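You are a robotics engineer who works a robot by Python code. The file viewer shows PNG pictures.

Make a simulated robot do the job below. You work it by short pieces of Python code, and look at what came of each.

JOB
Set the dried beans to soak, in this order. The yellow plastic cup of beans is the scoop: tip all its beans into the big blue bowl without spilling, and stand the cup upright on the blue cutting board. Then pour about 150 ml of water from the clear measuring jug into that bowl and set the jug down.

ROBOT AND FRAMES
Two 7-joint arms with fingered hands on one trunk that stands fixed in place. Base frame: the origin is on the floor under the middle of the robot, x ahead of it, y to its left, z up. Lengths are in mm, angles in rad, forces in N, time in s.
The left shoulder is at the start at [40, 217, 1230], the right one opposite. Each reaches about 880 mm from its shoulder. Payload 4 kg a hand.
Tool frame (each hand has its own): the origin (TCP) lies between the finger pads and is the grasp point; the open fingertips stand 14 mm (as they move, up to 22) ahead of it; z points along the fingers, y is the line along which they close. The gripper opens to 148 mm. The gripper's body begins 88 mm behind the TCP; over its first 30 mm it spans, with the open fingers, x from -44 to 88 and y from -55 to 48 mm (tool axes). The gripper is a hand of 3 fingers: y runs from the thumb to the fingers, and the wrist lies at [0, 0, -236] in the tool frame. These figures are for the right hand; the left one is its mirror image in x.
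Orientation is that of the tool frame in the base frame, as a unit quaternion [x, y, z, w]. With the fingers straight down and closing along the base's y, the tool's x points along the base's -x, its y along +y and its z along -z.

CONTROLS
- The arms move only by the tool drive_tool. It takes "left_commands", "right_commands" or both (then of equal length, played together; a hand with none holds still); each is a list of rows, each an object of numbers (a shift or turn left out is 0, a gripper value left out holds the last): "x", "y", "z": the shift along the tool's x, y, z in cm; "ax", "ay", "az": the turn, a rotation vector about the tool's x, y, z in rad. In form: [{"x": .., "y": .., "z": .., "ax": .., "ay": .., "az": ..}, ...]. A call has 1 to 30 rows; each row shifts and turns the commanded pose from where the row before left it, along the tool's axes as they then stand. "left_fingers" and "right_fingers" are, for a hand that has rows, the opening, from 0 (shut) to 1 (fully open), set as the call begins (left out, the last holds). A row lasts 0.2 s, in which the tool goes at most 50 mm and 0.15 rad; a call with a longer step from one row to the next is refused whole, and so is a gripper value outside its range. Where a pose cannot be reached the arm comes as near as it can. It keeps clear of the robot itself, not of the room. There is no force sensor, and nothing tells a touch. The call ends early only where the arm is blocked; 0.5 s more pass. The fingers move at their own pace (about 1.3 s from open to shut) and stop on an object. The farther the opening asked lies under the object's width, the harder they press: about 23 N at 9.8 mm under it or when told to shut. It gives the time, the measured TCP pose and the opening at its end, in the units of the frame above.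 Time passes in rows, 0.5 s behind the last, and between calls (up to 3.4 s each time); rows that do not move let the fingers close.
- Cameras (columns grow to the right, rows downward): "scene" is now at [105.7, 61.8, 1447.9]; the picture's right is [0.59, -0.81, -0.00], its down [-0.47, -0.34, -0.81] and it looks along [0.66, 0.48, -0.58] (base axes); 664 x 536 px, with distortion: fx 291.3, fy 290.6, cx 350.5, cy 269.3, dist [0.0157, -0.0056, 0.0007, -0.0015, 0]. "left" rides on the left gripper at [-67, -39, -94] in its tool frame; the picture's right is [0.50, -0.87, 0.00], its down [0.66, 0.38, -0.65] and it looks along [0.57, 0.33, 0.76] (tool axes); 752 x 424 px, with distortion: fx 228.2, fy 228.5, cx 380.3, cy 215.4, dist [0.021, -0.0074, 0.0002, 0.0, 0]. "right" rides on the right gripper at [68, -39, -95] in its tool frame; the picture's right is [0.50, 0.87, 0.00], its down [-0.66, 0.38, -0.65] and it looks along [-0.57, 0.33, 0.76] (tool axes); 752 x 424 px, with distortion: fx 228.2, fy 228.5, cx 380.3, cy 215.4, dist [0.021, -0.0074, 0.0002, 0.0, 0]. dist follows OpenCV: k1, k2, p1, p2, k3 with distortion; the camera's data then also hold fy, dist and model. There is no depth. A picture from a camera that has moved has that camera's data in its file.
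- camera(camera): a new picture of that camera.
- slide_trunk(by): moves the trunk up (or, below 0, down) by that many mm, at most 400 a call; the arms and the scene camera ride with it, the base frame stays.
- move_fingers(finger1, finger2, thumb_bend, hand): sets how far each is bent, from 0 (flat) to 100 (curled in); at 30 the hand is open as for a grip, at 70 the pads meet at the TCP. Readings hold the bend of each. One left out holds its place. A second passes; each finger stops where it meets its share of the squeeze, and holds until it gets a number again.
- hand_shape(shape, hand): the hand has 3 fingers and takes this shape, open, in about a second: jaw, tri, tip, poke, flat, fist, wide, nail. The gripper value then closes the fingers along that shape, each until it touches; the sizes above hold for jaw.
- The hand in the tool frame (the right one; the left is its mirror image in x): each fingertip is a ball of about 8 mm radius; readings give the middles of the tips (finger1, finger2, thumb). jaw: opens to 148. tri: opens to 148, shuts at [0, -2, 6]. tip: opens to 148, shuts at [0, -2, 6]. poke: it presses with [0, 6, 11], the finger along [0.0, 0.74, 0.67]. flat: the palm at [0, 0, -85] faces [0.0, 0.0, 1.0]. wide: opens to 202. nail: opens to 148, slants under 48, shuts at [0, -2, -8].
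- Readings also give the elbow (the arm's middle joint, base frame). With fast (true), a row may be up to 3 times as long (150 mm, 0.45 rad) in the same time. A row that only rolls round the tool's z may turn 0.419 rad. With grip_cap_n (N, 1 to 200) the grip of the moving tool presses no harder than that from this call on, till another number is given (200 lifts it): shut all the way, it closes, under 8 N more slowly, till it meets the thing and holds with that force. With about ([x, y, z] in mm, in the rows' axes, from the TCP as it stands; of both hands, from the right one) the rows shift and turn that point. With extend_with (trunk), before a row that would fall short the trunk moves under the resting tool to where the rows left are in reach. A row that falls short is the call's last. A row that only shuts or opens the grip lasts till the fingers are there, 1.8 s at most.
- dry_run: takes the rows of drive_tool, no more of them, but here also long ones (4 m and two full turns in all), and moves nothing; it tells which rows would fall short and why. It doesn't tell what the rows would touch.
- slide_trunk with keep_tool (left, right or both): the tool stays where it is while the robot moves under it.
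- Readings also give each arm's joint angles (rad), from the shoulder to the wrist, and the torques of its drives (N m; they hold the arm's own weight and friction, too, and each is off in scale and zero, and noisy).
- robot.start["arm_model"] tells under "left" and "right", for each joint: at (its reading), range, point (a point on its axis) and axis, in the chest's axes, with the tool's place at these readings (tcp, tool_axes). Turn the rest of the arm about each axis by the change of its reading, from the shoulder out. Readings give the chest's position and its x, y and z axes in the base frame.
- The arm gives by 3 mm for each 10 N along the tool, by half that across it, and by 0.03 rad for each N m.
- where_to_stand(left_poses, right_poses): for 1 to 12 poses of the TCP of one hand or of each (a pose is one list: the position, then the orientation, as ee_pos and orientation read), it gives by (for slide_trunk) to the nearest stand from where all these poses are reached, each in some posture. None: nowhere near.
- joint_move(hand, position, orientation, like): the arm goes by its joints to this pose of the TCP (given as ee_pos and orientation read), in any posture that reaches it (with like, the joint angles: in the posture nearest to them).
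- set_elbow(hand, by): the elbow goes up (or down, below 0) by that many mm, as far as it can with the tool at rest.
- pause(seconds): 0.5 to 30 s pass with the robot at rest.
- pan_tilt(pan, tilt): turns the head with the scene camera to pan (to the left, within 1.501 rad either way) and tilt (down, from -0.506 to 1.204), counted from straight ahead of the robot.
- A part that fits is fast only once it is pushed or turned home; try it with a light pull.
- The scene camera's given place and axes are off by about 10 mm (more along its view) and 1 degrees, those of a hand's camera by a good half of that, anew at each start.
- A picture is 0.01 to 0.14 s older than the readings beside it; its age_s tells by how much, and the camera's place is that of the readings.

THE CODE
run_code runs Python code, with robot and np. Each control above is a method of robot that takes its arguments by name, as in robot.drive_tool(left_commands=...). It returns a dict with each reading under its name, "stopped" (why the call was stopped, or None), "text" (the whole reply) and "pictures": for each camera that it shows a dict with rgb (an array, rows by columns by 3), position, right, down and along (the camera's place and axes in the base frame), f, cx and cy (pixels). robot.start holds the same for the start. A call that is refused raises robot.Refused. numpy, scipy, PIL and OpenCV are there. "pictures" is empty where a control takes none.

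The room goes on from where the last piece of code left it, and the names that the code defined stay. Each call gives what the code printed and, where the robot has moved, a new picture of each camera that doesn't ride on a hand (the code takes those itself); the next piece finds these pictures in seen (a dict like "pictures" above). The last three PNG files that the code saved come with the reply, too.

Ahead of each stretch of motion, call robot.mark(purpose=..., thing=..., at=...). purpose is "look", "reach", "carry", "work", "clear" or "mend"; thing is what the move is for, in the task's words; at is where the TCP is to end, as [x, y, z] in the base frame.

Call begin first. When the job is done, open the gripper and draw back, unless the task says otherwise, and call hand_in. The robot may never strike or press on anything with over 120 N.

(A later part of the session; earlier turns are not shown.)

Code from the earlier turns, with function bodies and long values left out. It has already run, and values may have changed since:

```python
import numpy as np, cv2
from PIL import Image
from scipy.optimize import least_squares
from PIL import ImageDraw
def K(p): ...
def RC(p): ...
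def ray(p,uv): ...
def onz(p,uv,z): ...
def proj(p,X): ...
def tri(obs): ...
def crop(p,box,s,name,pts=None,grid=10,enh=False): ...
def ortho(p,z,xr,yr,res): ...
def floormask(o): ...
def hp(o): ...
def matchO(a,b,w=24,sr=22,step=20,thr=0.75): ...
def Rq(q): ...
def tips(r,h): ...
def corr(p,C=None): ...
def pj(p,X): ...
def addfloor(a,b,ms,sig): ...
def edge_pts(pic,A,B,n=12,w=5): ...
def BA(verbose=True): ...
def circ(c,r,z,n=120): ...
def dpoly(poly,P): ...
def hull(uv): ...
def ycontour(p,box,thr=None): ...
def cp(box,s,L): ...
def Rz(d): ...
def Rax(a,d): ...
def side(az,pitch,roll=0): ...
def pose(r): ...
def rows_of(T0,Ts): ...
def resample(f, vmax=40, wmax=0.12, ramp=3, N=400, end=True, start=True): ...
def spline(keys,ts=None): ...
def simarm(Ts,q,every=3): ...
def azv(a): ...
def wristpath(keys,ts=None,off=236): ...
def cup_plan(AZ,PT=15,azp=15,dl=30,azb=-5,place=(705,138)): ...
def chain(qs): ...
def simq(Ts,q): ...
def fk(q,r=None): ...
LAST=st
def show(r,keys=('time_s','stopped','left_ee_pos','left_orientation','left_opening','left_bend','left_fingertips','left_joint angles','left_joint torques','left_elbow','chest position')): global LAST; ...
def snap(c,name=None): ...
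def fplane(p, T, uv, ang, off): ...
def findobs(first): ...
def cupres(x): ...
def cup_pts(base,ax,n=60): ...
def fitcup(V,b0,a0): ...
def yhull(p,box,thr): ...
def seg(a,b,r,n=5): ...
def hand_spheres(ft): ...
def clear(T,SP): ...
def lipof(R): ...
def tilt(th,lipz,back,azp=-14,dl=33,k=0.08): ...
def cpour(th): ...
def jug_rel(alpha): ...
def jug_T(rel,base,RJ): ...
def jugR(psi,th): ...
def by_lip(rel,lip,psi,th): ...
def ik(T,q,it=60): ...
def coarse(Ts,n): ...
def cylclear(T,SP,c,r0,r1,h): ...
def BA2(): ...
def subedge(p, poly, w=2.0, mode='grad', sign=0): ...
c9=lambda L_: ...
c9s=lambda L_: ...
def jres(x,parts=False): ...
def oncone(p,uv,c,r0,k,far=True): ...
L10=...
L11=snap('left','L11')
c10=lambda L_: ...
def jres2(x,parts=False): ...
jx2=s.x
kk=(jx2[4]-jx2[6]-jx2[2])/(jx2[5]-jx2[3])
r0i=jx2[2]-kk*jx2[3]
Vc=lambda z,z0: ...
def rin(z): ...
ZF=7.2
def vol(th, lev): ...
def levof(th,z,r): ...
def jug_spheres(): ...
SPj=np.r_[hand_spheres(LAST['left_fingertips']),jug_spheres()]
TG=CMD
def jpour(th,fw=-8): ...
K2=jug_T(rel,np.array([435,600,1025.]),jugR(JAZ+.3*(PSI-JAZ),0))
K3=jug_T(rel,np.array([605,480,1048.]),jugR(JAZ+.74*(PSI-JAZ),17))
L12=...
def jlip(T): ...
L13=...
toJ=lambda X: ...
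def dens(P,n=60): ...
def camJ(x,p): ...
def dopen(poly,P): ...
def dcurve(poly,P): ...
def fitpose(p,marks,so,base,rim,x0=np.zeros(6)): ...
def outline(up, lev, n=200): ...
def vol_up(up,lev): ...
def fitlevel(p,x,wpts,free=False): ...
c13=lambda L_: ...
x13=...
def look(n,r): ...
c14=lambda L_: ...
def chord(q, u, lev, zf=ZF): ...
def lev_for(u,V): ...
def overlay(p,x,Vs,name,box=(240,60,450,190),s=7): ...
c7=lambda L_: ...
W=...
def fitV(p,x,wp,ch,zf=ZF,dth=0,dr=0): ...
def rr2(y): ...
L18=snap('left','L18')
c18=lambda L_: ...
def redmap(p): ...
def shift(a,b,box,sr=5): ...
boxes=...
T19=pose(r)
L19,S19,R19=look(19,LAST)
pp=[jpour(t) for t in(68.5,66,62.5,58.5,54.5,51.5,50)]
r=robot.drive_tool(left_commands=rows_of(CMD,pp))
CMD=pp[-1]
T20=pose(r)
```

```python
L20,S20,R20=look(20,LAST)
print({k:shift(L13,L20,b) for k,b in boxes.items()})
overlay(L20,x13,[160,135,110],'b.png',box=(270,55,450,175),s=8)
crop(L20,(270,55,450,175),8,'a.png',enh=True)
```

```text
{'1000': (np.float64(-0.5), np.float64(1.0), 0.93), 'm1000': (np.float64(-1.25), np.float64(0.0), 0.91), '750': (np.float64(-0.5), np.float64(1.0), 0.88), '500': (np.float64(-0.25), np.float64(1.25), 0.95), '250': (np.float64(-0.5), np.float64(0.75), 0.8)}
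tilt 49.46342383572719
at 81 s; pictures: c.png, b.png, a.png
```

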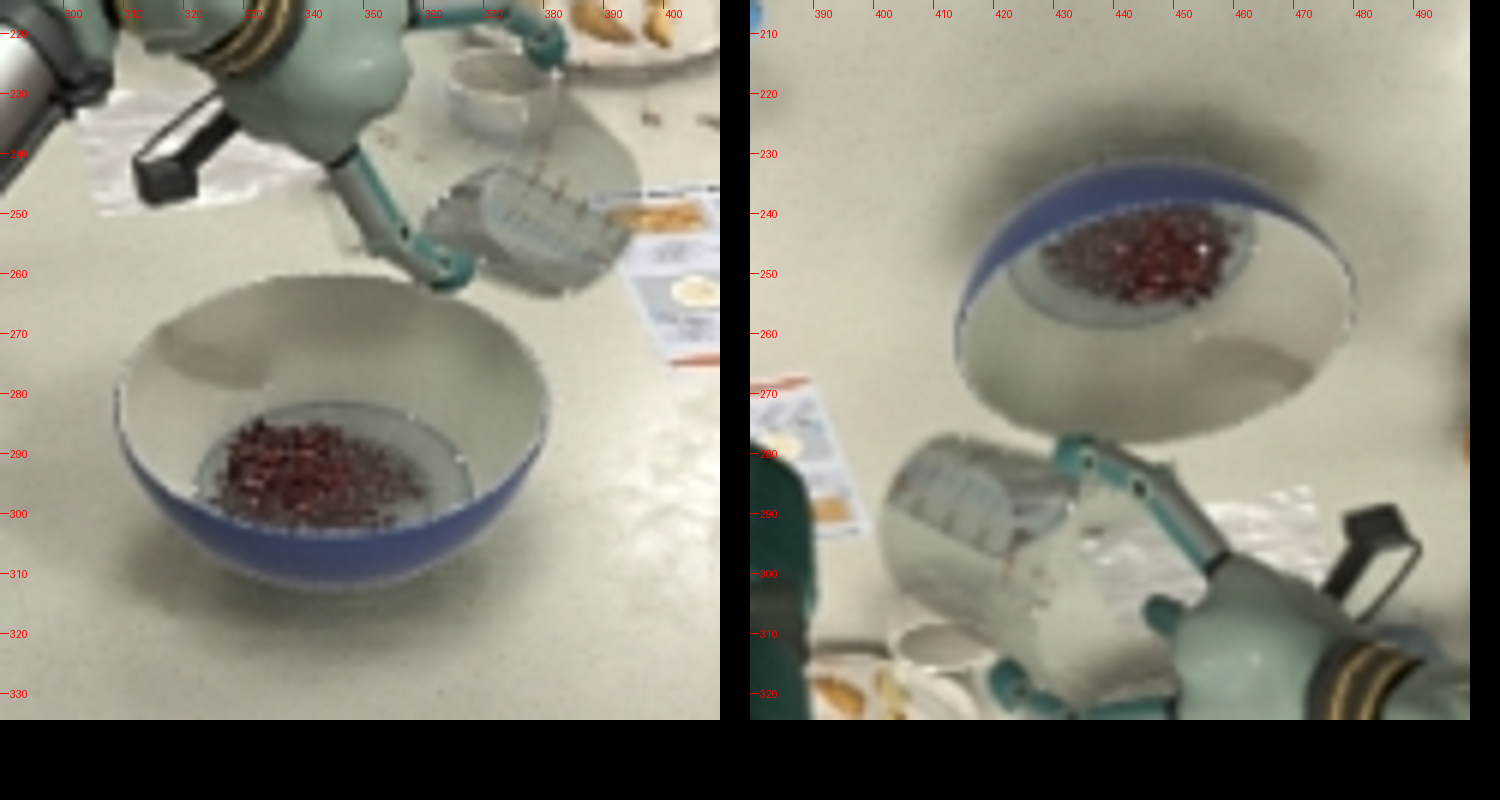

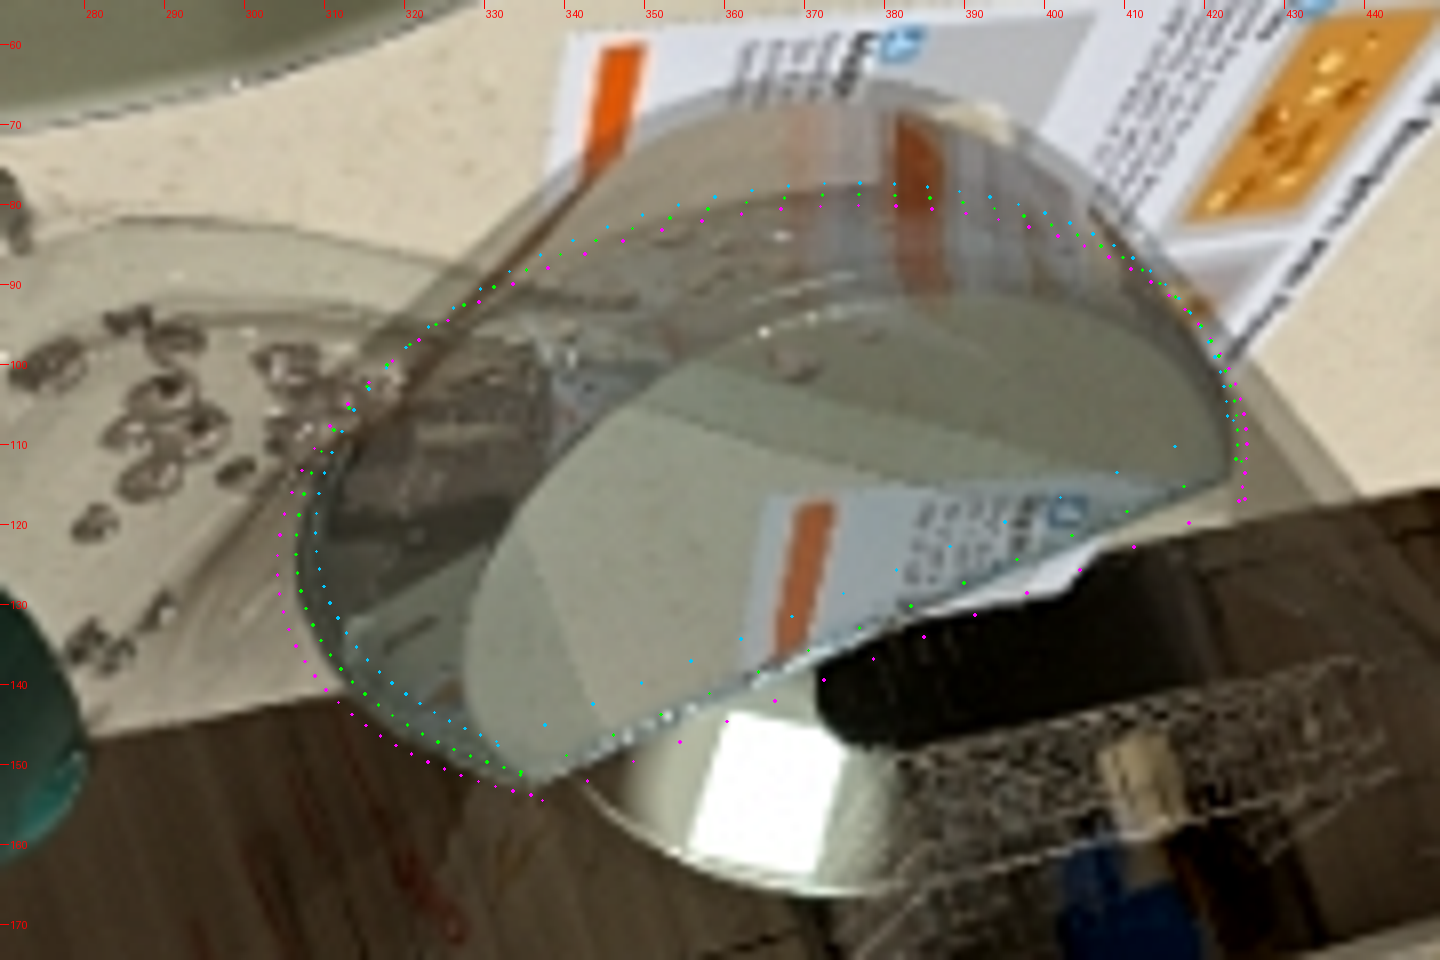

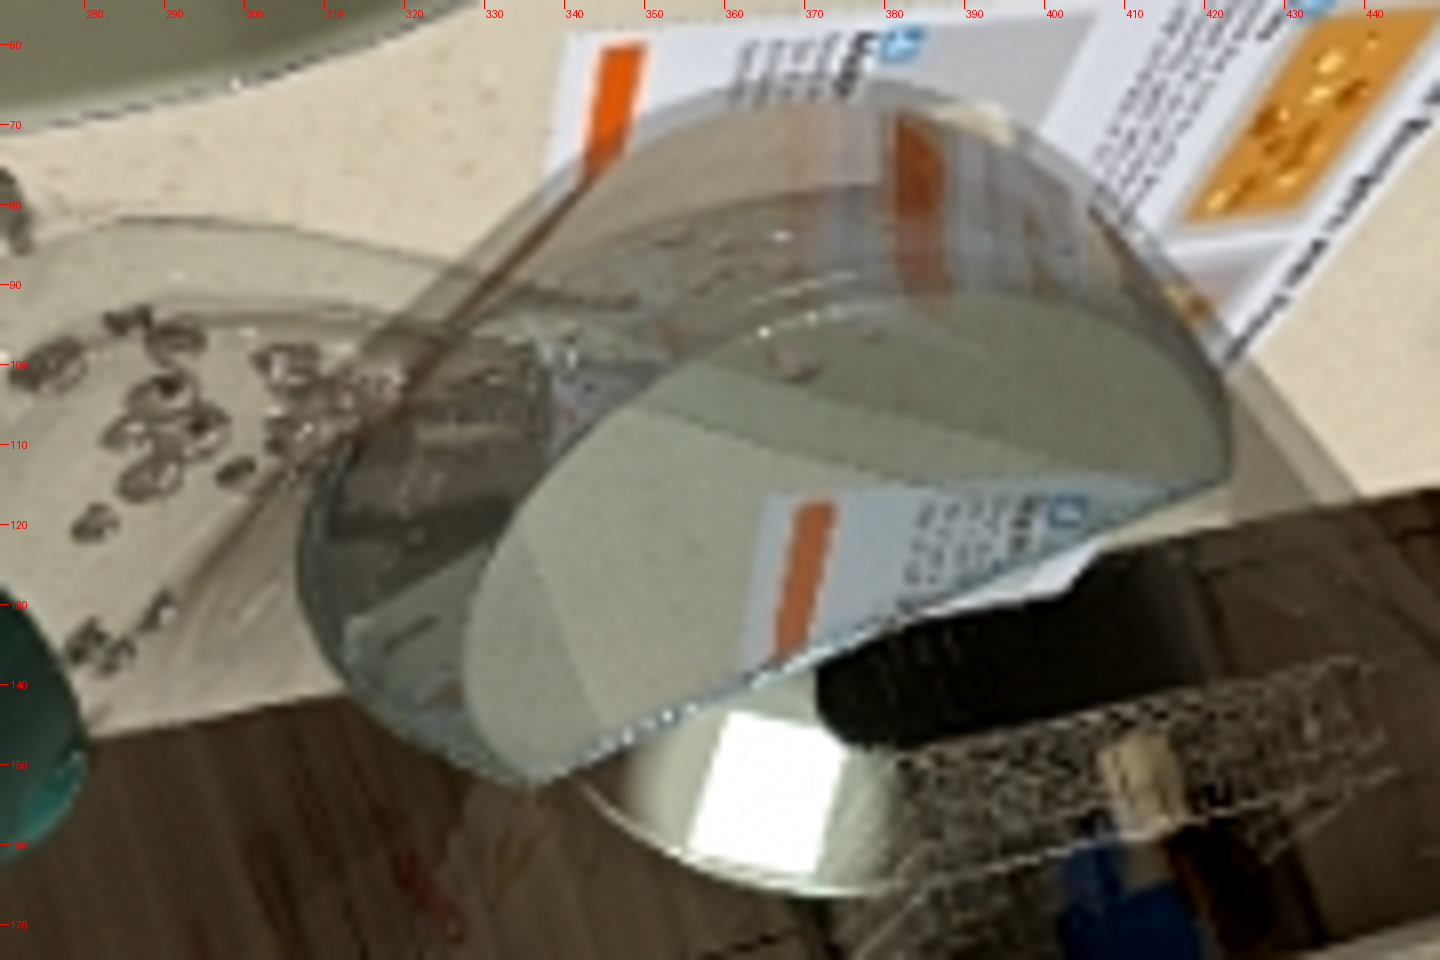

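```python
c8=lambda L_:cp([270,55],8,L_)
W['L20']=(c8([(297,540),(300,610),(335,680),(400,735),(470,768),(1231,450),(1222,385),(870,185),(780,192),(680,215),(600,243)]),c8([(570,773),(660,728),(760,685),(860,640),(960,593),(1060,552),(1160,508)]))
d=np.array([-.5,1.0])
for dth in(0,-1):
    a=fitV(L13,x13,*W['L13'],dth=dth,dr=.5)[0];b=fitV(L20,x13,W['L20'][0]-d,W['L20'][1]-d,dth=dth,dr=.5)[0];print(dth,a,b,'poured',round(a[2][0]-b[2][0],1))
Tset=(TG[0]+[0,0,0],TG[1])
backj=resample(spline([CMD,jpour(42),K3,K2,(TG[0]+[2,-3,48],TG[1]),(TG[0]+[0,0,14],TG[1])]),vmax=34,wmax=.135,ramp=3.5)
print(len(backj),[round(clear(T,SPj)[0]) for T in backj])
r=robot.dry_run(left_commands=rows_of(CMD,backj[:29]+[Tset]));print(r['text'])
```

```text
0 [(np.float64(268.6), 0.86), (np.float64(294.8), 0.25), (np.float64(278.3), 1.19)] [(np.float64(132.2), 0.68), (np.float64(139.2), 0.24), (np.float64(137.5), 0.76)] poured 140.8
-1 [(np.float64(272.0), 0.68), (np.float64(283.4), 0.25), (np.float64(277.0), 0.78)] [(np.float64(132.6), 0.61), (np.float64(133.9), 0.24), (np.float64(133.6), 0.54)] poured 143.4
27 [22, 20, 17, 30, 46, 60, 64, 47, 33, 33, 35, 37, 38, 42, 51, 65, 80, 97, 107, 103, 97, 90, 80, 61, 37, 21, 14]
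every row is in reach
left fingertips at the last pose, as now bent (base frame): [[407.0, 738.0, 1028.0], [305.0, 697.0, 1028.0], [387.0, 630.0, 1028.0]]
at 81 s; pictures: scene
```

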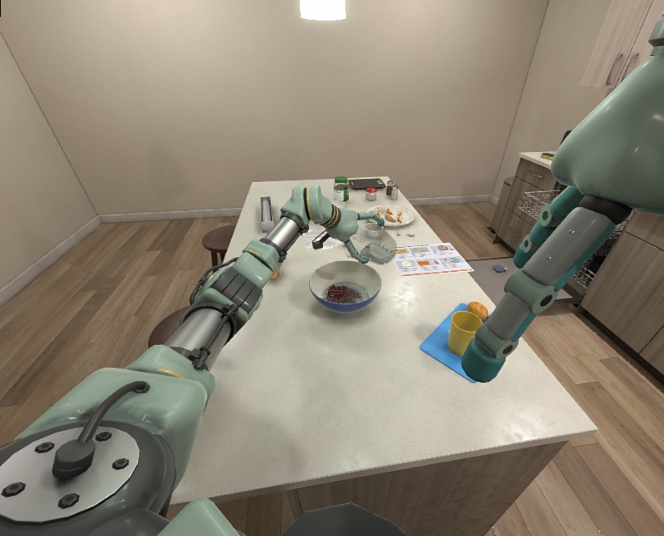

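```python
def coneJ(q,uv,r0,k):
    o,d=ray(q,uv)
    A=d[0]**2+d[1]**2-(k*d[2])**2;B=2*(o[0]*d[0]+o[1]*d[1]-(r0+k*o[2])*k*d[2]);C=o[0]**2+o[1]**2-(r0+k*o[2])**2
    return o+d*np.sort(np.roots([A,B,C]).real)[1]
def unwrap(p,x,rad,dpx=(0,0)):
    q=camJ(x,p);zs_=np.arange(135,0,-.2);az=np.radians(np.arange(55,125,.25))
    Zg,Ag=np.meshgrid(zs_,az,indexing='ij');r_=rad+kk*Zg
    uv=pj(q,np.c_[(r_*np.cos(Ag)).ravel(),(r_*np.sin(Ag)).ravel(),Zg.ravel()])+dpx
    a=cv2.remap(p['rgb'],uv[:,0].reshape(Zg.shape).astype(np.float32),uv[:,1].reshape(Zg.shape).astype(np.float32),cv2.INTER_CUBIC)
    lo_,hi_=np.percentile(a,[1,97]);im=Image.fromarray(np.clip((a-lo_)/(hi_-lo_)*255,0,255).astype(np.uint8));d=ImageDraw.Draw(im)
    for z in range(10,135,10):Y=(135-z)/.2;d.line([0,Y,10,Y],fill=(0,255,0));d.text((12,Y-5),str(z),fill=(0,255,0))
    return im
im=Image.new('RGB',(1450,680))
for i,(p,x,dp) in enumerate([(L10,np.zeros(6),(0,0)),(L18,x13,(-.25,1)),(L19,x13,(-.25,1)),(L20,x13,(-.5,1)),(L13,x13,(0,0))]):
    im.paste(unwrap(p,x,r0i+jx2[6],np.array(dp)),(290*i,0))
im.save('a.png')
```

```text
at 81 s; pictures: a.png
```

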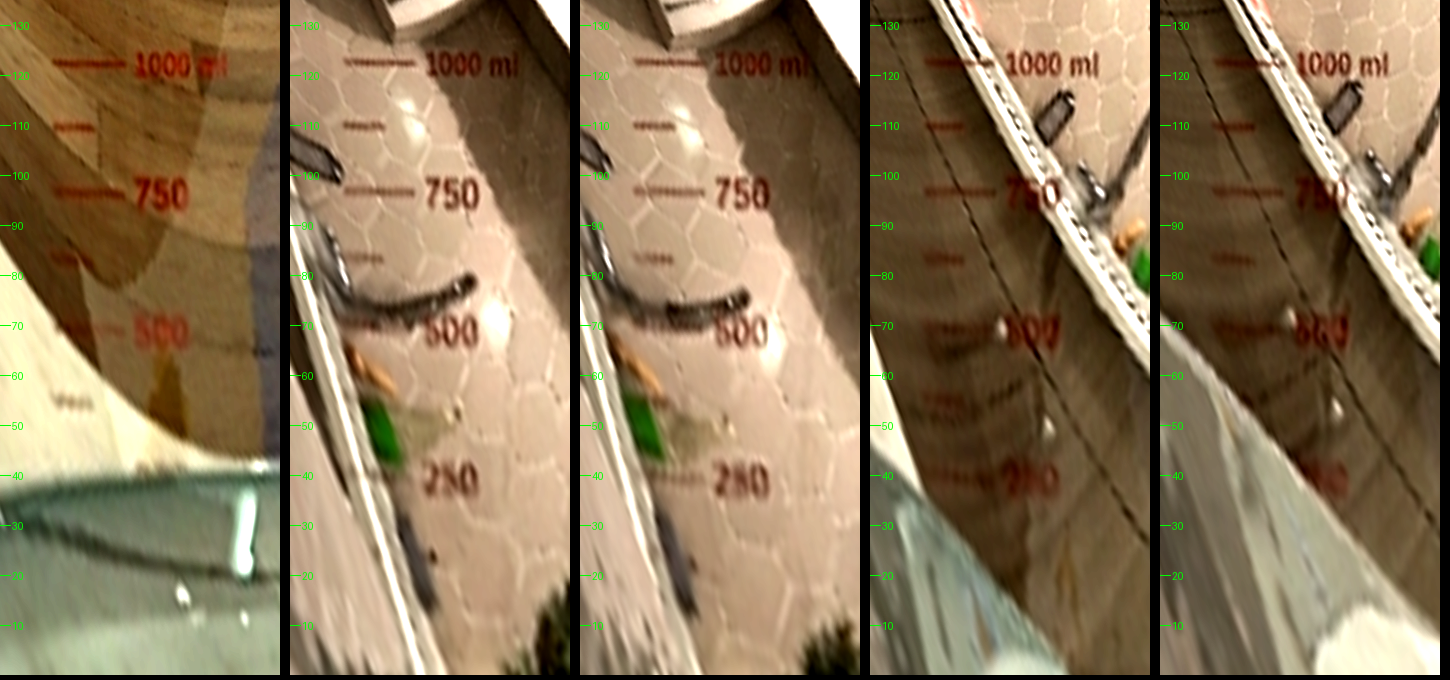

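```python
Ps=TG[0]+[6,-7,0]
backj=resample(spline([CMD,jpour(42),K3,K2,(Ps+[2,-3,48],TG[1]),(Ps+[0,0,12],TG[1])]),vmax=34,wmax=.135,ramp=3.5)
backj+=[(Ps+[0,0,z],TG[1]) for z in(7,3,0)]
print(len(backj))
robot.mark(purpose='carry',thing='clear measuring jug back onto the counter',at=Ps.round(0).tolist())
r=robot.drive_tool(left_commands=rows_of(CMD,backj));show(r);CMD=backj[-1];T21=pose(r);print(CMD[0],jlip(T21))
L21=snap('left','L21');S21=snap('scene','S21')
print({k:shift(L11,L21,b) for k,b in boxes.items()})
crop(L21,(150,50,600,350),3,'a.png',grid=20)
crop(S21,(165,240,265,355),8,'c.png')
```

```text
30
time_s 87.8
stopped None
left_ee_pos [371.3, 679.3, 1035.8]
left_orientation [-0.181, 0.983, 0.0, 0.001]
left_opening 109.4
left_bend [39.0, 41.0, 41.0]
left_fingertips [[-57.0, 34.3, 5.6], [53.5, 31.8, 5.7], [-0.1, -59.5, 6.3]]
left_joint angles [1.405, 1.468, -1.539, 1.213, -2.068, 1.724, -1.991]
left_joint torques [11.41, 3.2, 5.33, -1.3, -0.06, 0.27, -0.06]
left_elbow [109.0, 577.2, 1309.7]
chest position [4.9, 2.8, 1320.3]
[ 371.   678.9 1034.1] (array([ 440.,  696., 1061.]), 0.11)
{'1000': (np.float64(-2.0), np.float64(-1.25), 0.96), 'm1000': (np.float64(-2.0), np.float64(-1.5), 0.96), '750': (np.float64(-1.75), np.float64(-1.25), 0.94), '500': (np.float64(-1.75), np.float64(-1.5), 0.9), '250': (np.float64(0.0), np.float64(-4.0), 0.55)}
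at 88 s; pictures: scene, a.png, c.png
```

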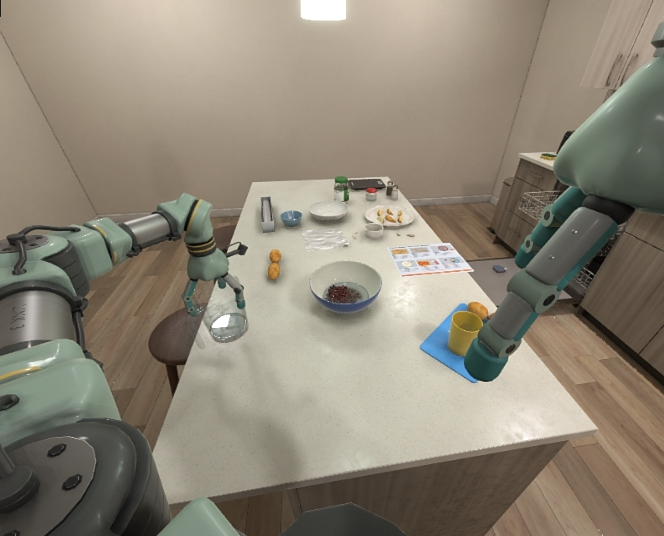

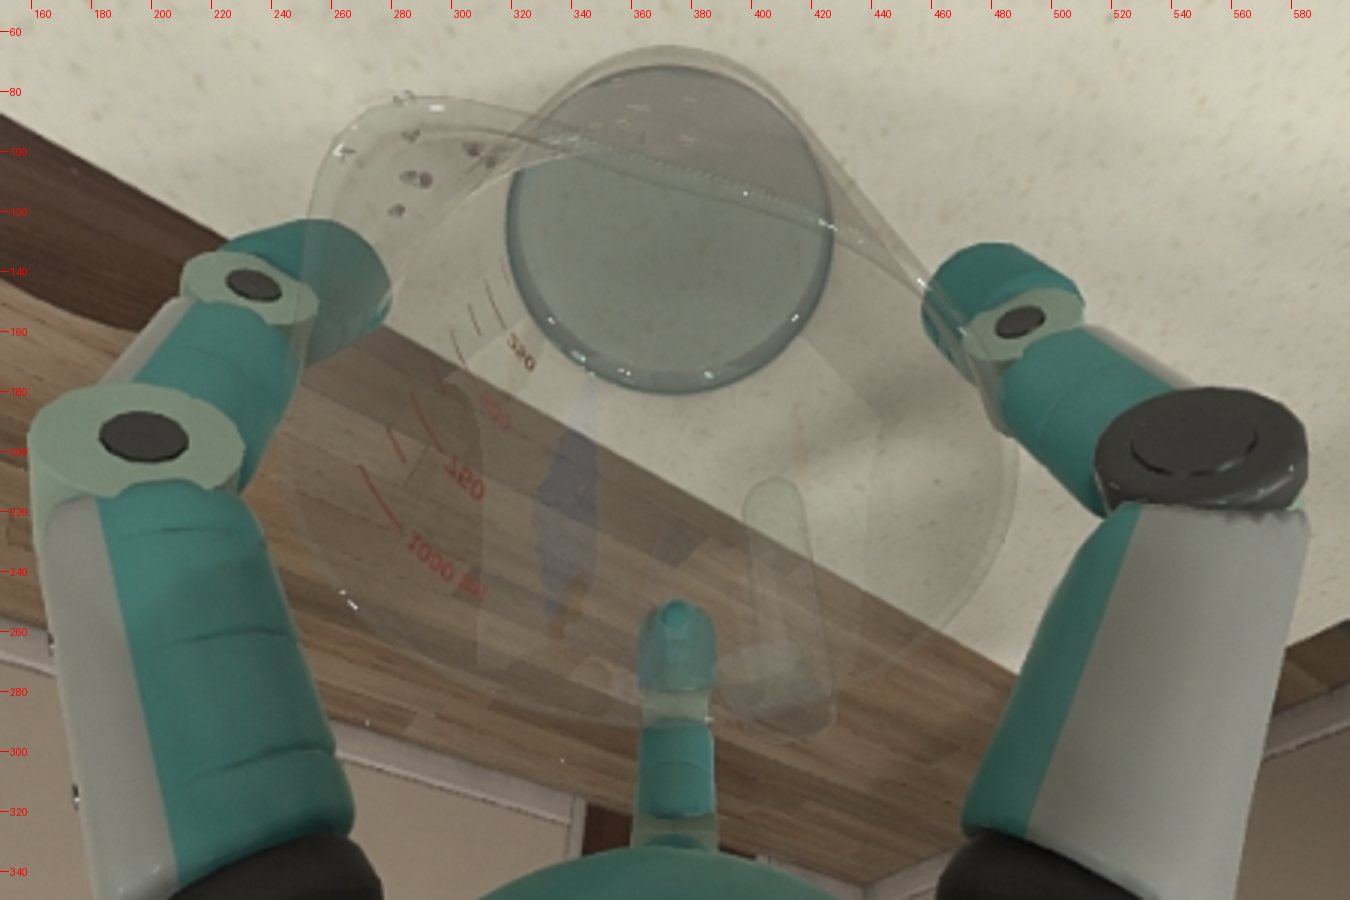

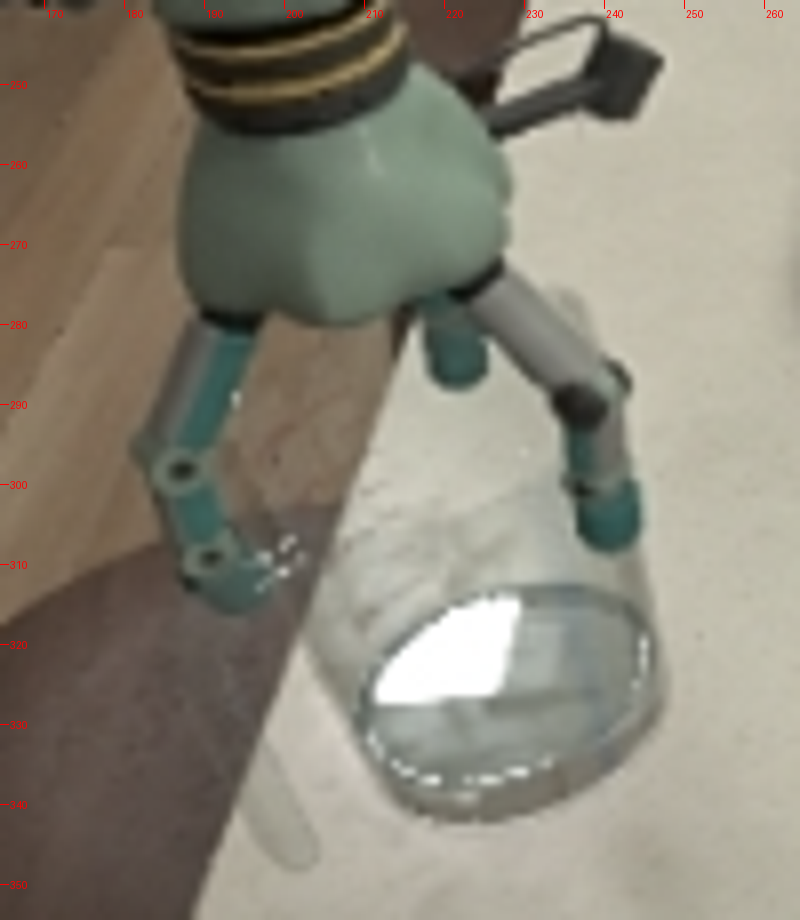

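```python
L22=snap('left','L22')
def upright_level(p,dpx,z0):
    q=camJ(np.zeros(6),p)
    poly=pj(q,circ([0,0],r0i+kk*z0,z0,48))+dpx
    e=subedge(p,np.r_[poly[-1:],poly,poly[:1]],w=3)[1:-1]
    s=least_squares(lambda y:dpoly(pj(q,circ(y[1:3],r0i+kk*y[0],y[0])),e),[z0,0,0],loss='cauchy',f_scale=.4)
    s2=least_squares(lambda y:dpoly(pj(q,circ([0,0],r0i+kk*y[0],y[0]))+dpx,e),[z0],loss='cauchy',f_scale=.4)
    return s.x.round(2),round(float(np.median(np.abs(s.fun))),2),s2.x.round(2),e
a=upright_level(L12,np.array([-.5,.3]),43.4);b=upright_level(L22,np.array([-1.2,-.7]),25);c=upright_level(L10,np.array([0,0]),43.4)
print(a[:3],b[:3],c[:3])
Vz=lambda z:vol(.01,z*np.cos(np.radians(.01)))
Vz=lambda z:np.pi*(rin(np.linspace(ZF,z,200))**2).mean()*(z-ZF)/1000
print('poured',Vz(a[0][0])-Vz(b[0][0]),Vz(a[2][0])-Vz(b[2][0]),Vz(a[2][0]),Vz(b[2][0]))
im=Image.new('RGB',(1500,800));im.paste(crop(L12,(300,58,445,205),5,None,pts=a[3],enh=True),(0,0));im.paste(crop(L22,(300,58,445,205),5,None,pts=b[3],enh=True),(750,0));im.save('a.png')
```

```text
(array([44.19, -0.14,  0.07]), 0.14, array([44.54])) (array([24.04,  0.67,  0.54]), 0.15, array([24.71])) (array([ 4.358e+01,  4.000e-02, -3.000e-02]), 0.07, array([43.53]))
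poured 160.63650525197792 158.31383340033034 290.80585029714257 132.49201689681223
at 88 s; pictures: a.png
```

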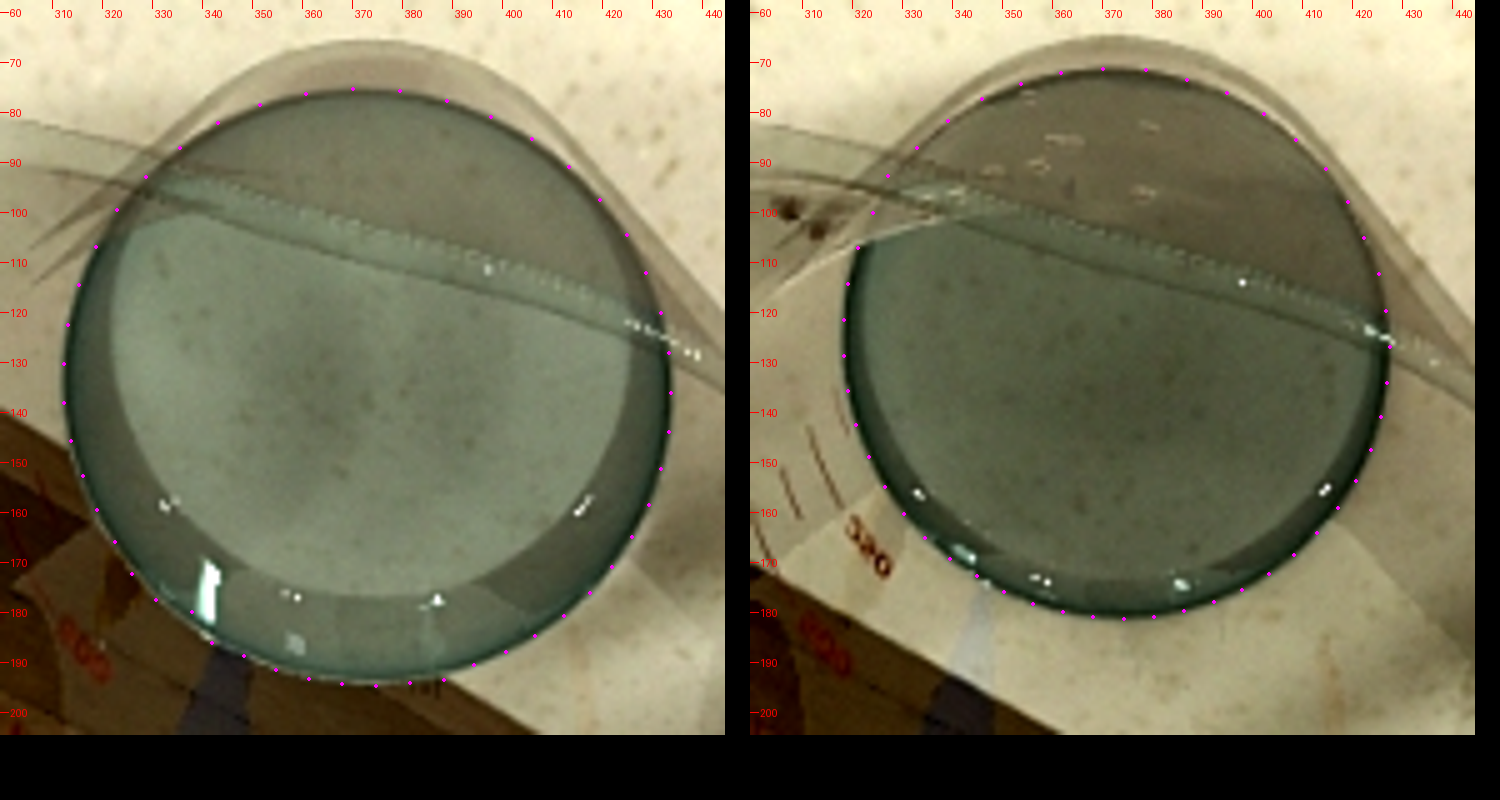

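```python
pp=[(CMD[0]-[0,0,2.2],CMD[1])]
r=robot.drive_tool(left_commands=rows_of(CMD,pp));show(r);CMD=pp[-1]
L23=snap('left','L23');crop(L23,(150,50,600,350),3,'a.png',grid=20)
```

```text
time_s 88.7
stopped None
left_ee_pos [371.6, 679.1, 1035.3]
left_orientation [-0.181, 0.983, 0.0, 0.001]
left_opening 109.2
left_bend [38.0, 41.0, 41.0]
left_fingertips [[-57.4, 32.5, 5.8], [52.6, 31.2, 5.1], [-0.1, -59.5, 6.3]]
left_joint angles [1.403, 1.464, -1.539, 1.208, -2.068, 1.721, -1.991]
left_joint torques [10.5, 3.74, 4.1, -1.29, -0.28, 0.34, -0.1]
left_elbow [108.1, 578.0, 1310.7]
chest position [4.8, 1.8, 1319.5]
at 89 s; pictures: scene, a.png
```

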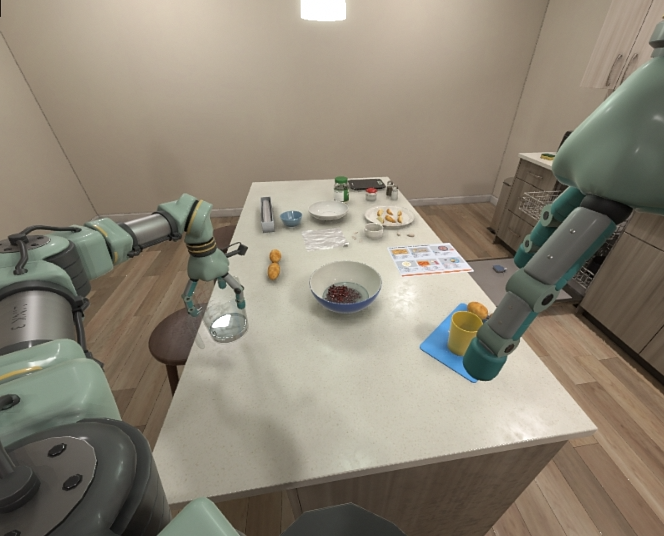

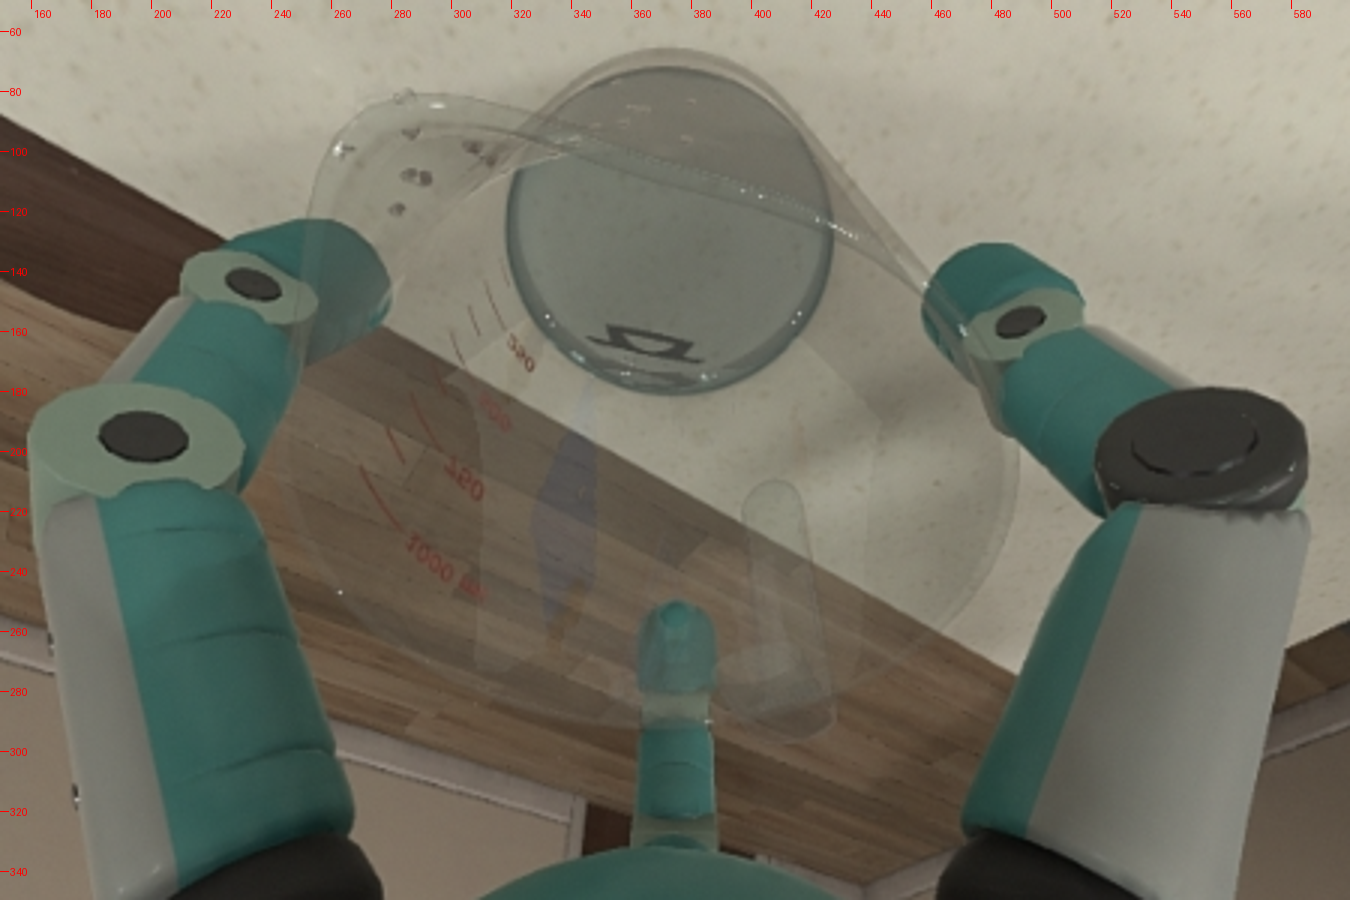

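```python
up=[CMD]+resample(spline([CMD,(CMD[0]+[0,0,65],CMD[1]),(CMD[0]+[-5,-45,160],CMD[1])]),vmax=34,ramp=3)
r=robot.dry_run(left_commands=rows_of(CMD,up));print(r['text'])
if 'every row is in reach' in r['text']:
    robot.mark(purpose='clear',thing='clear measuring jug',at=up[-1][0].round(0).tolist())
    r=robot.drive_tool(left_commands=rows_of(CMD,up),left_fingers=1.0);show(r);CMD=up[-1]
    L24=snap('left','L24');S24=snap('scene','S24');R24=snap('right','R24')
    crop(S24,(160,170,560,450),3,'a.png',grid=50)
    crop(R24,(240,110,530,330),5,'b.png',grid=50)
    crop(L24,(0,0,752,424),2,'c.png',grid=50)
```

```text
every row is in reach
left fingertips at the last pose, as now bent (base frame): [[407.0, 686.0, 1186.0], [306.0, 645.0, 1186.0], [387.0, 578.0, 1186.0]]
time_s 92.1
stopped None
left_ee_pos [365.9, 633.5, 1192.5]
left_orientation [-0.181, 0.983, -0.001, 0.001]
left_opening 146.9
left_bend [30.0, 30.0, 30.0]
left_fingertips [[-71.4, 40.6, 6.3], [71.4, 40.8, 5.8], [-0.3, -82.7, 6.0]]
left_joint angles [1.782, 1.475, -1.431, 1.391, -2.578, 2.47, -2.257]
left_joint torques [12.17, -2.81, 5.3, -0.3, -0.11, 0.21, -0.11]
left_elbow [101.6, 574.7, 1337.0]
chest position [5.3, 2.9, 1320.7]
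at 92 s; pictures: scene, a.png, b.png, c.png
```

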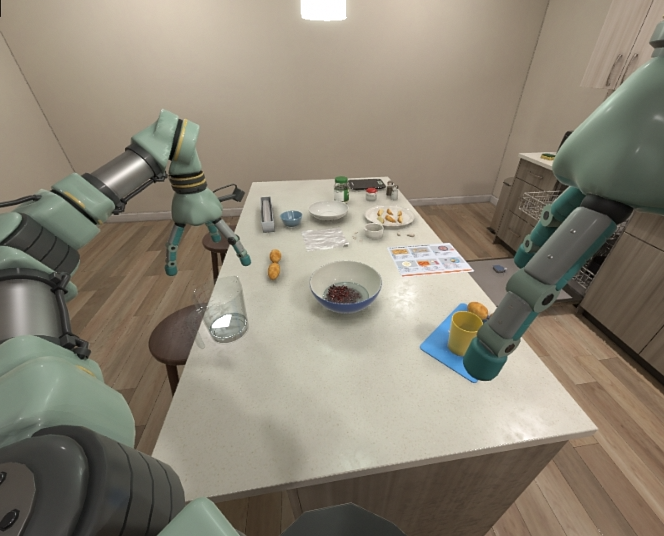

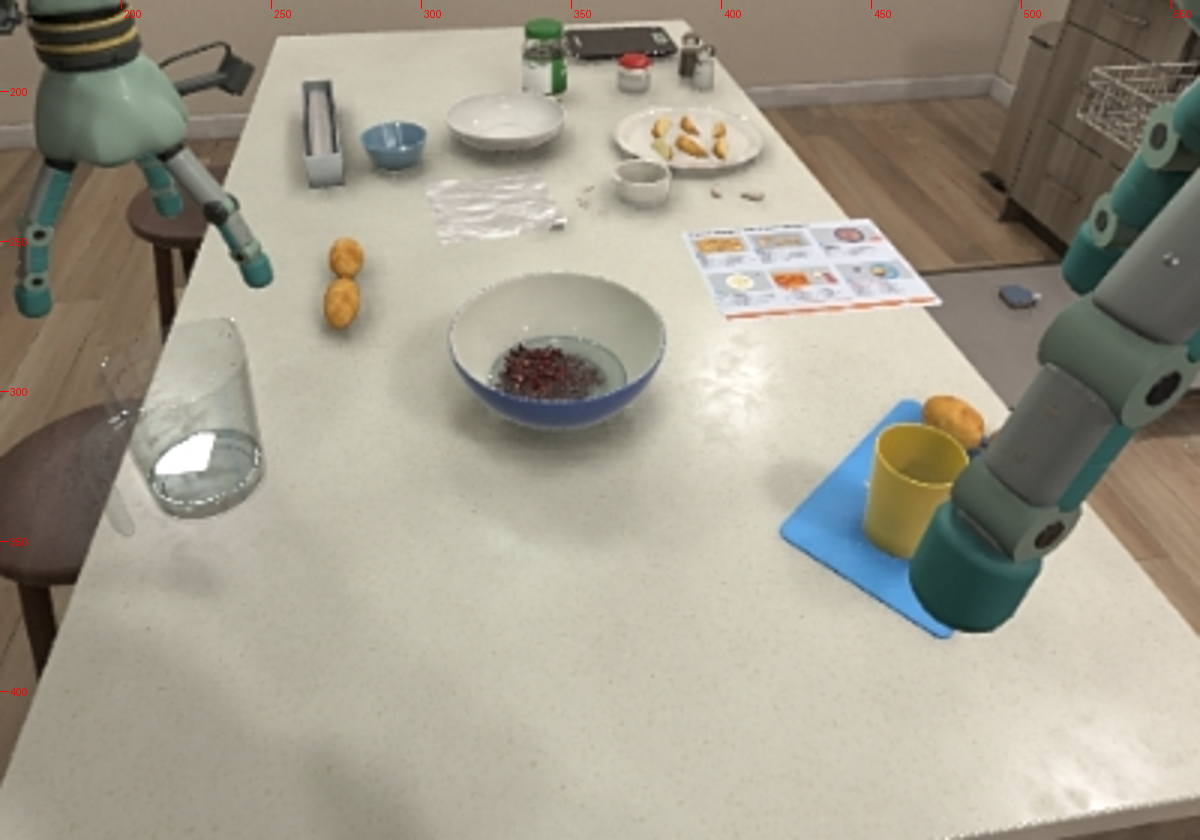

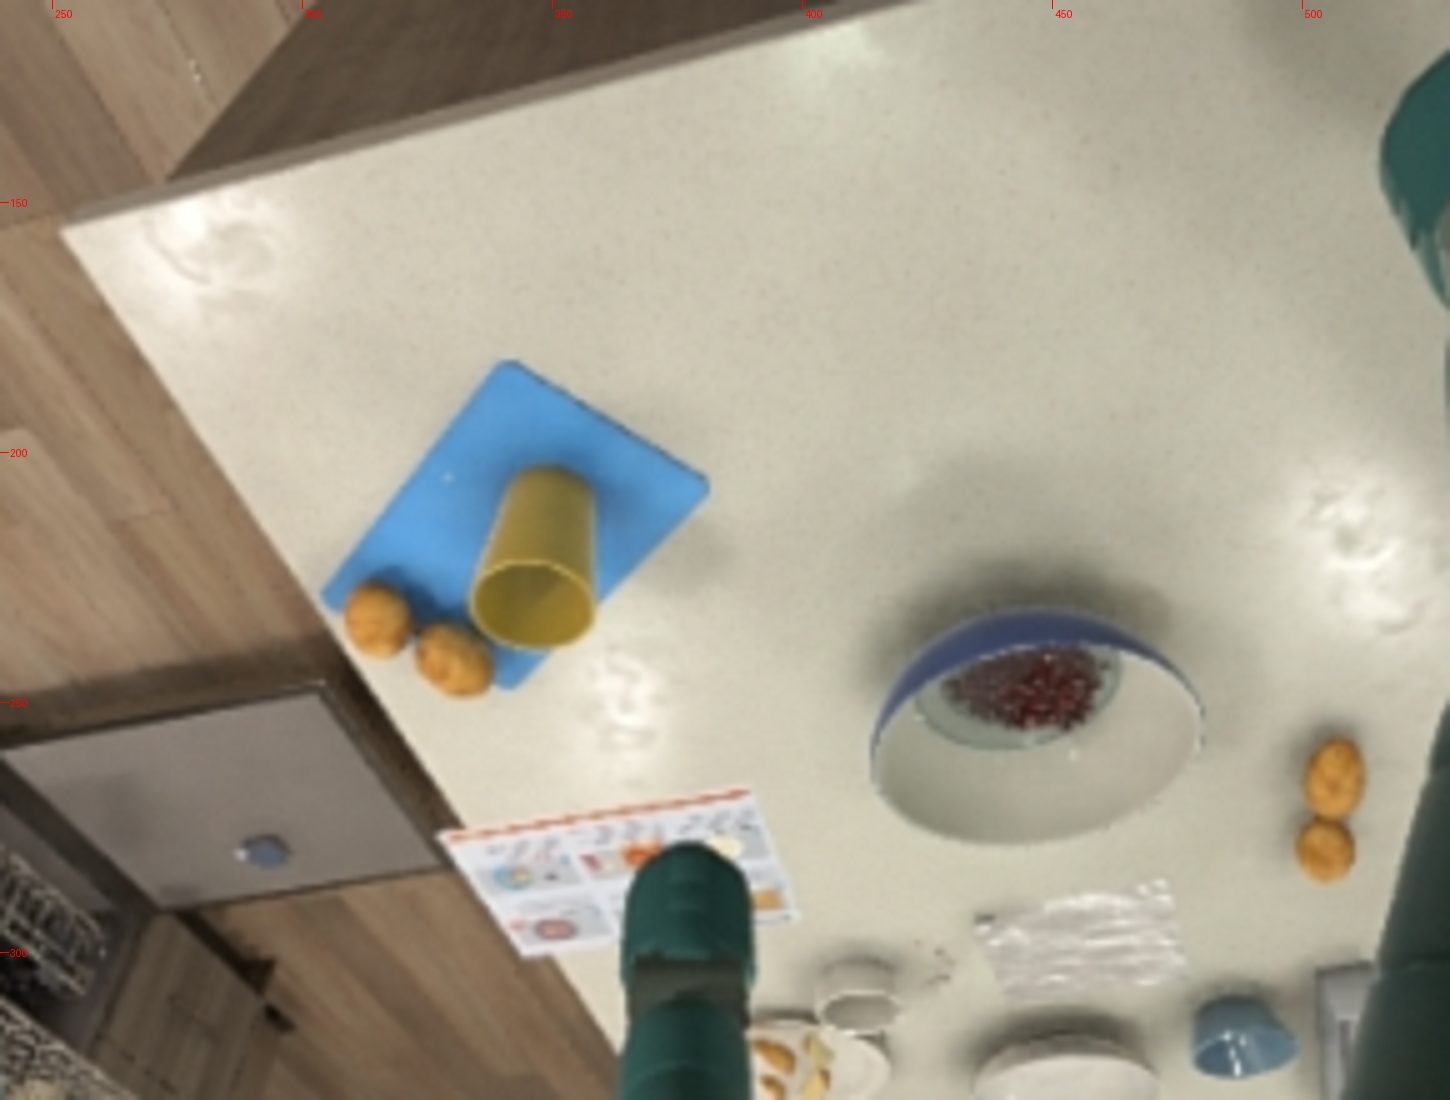

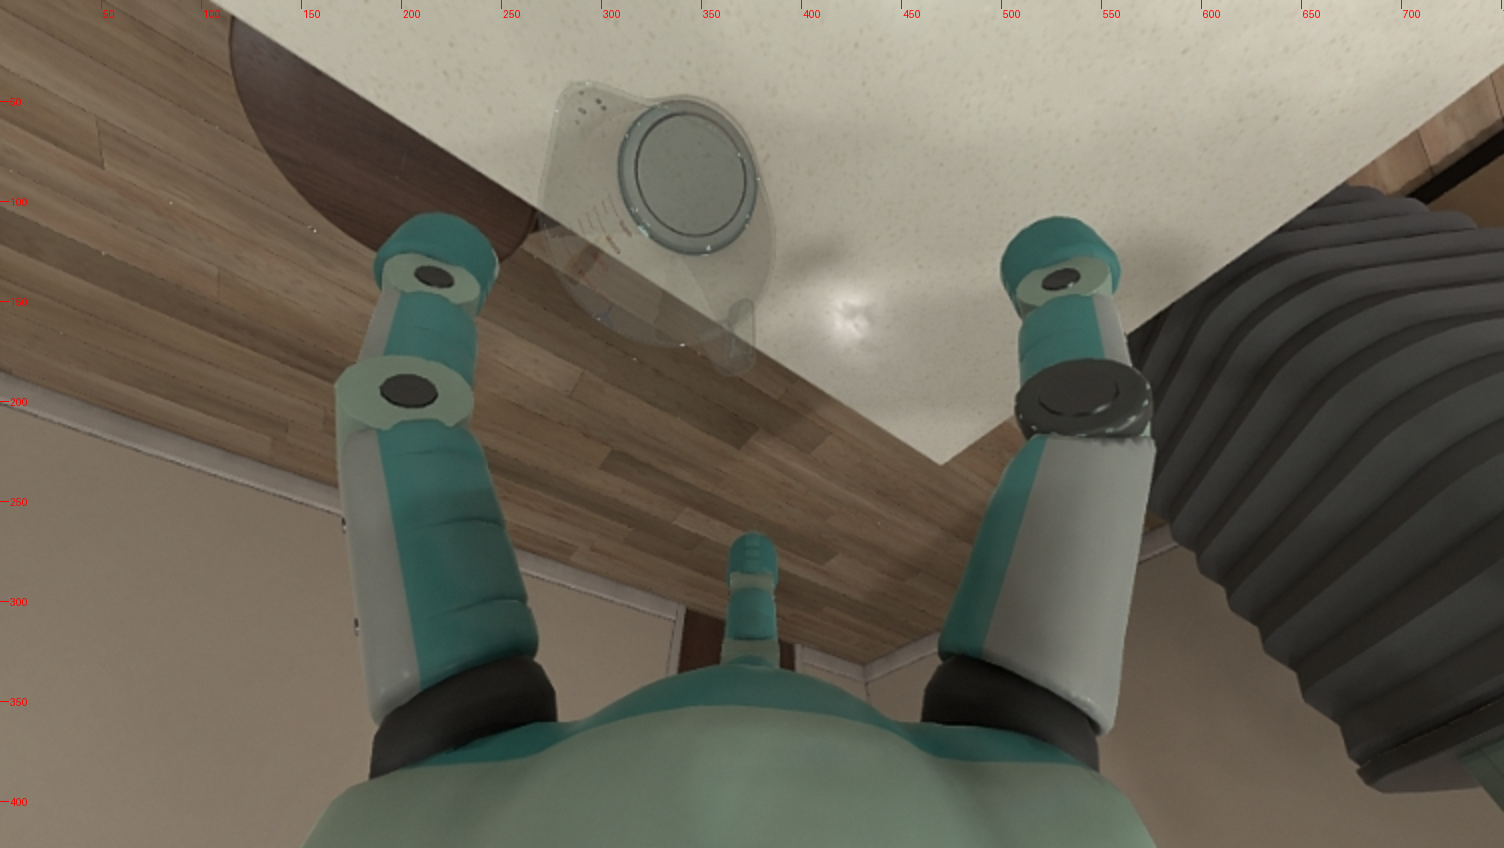

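Request:
hand_in()

```text
Handed in.
```

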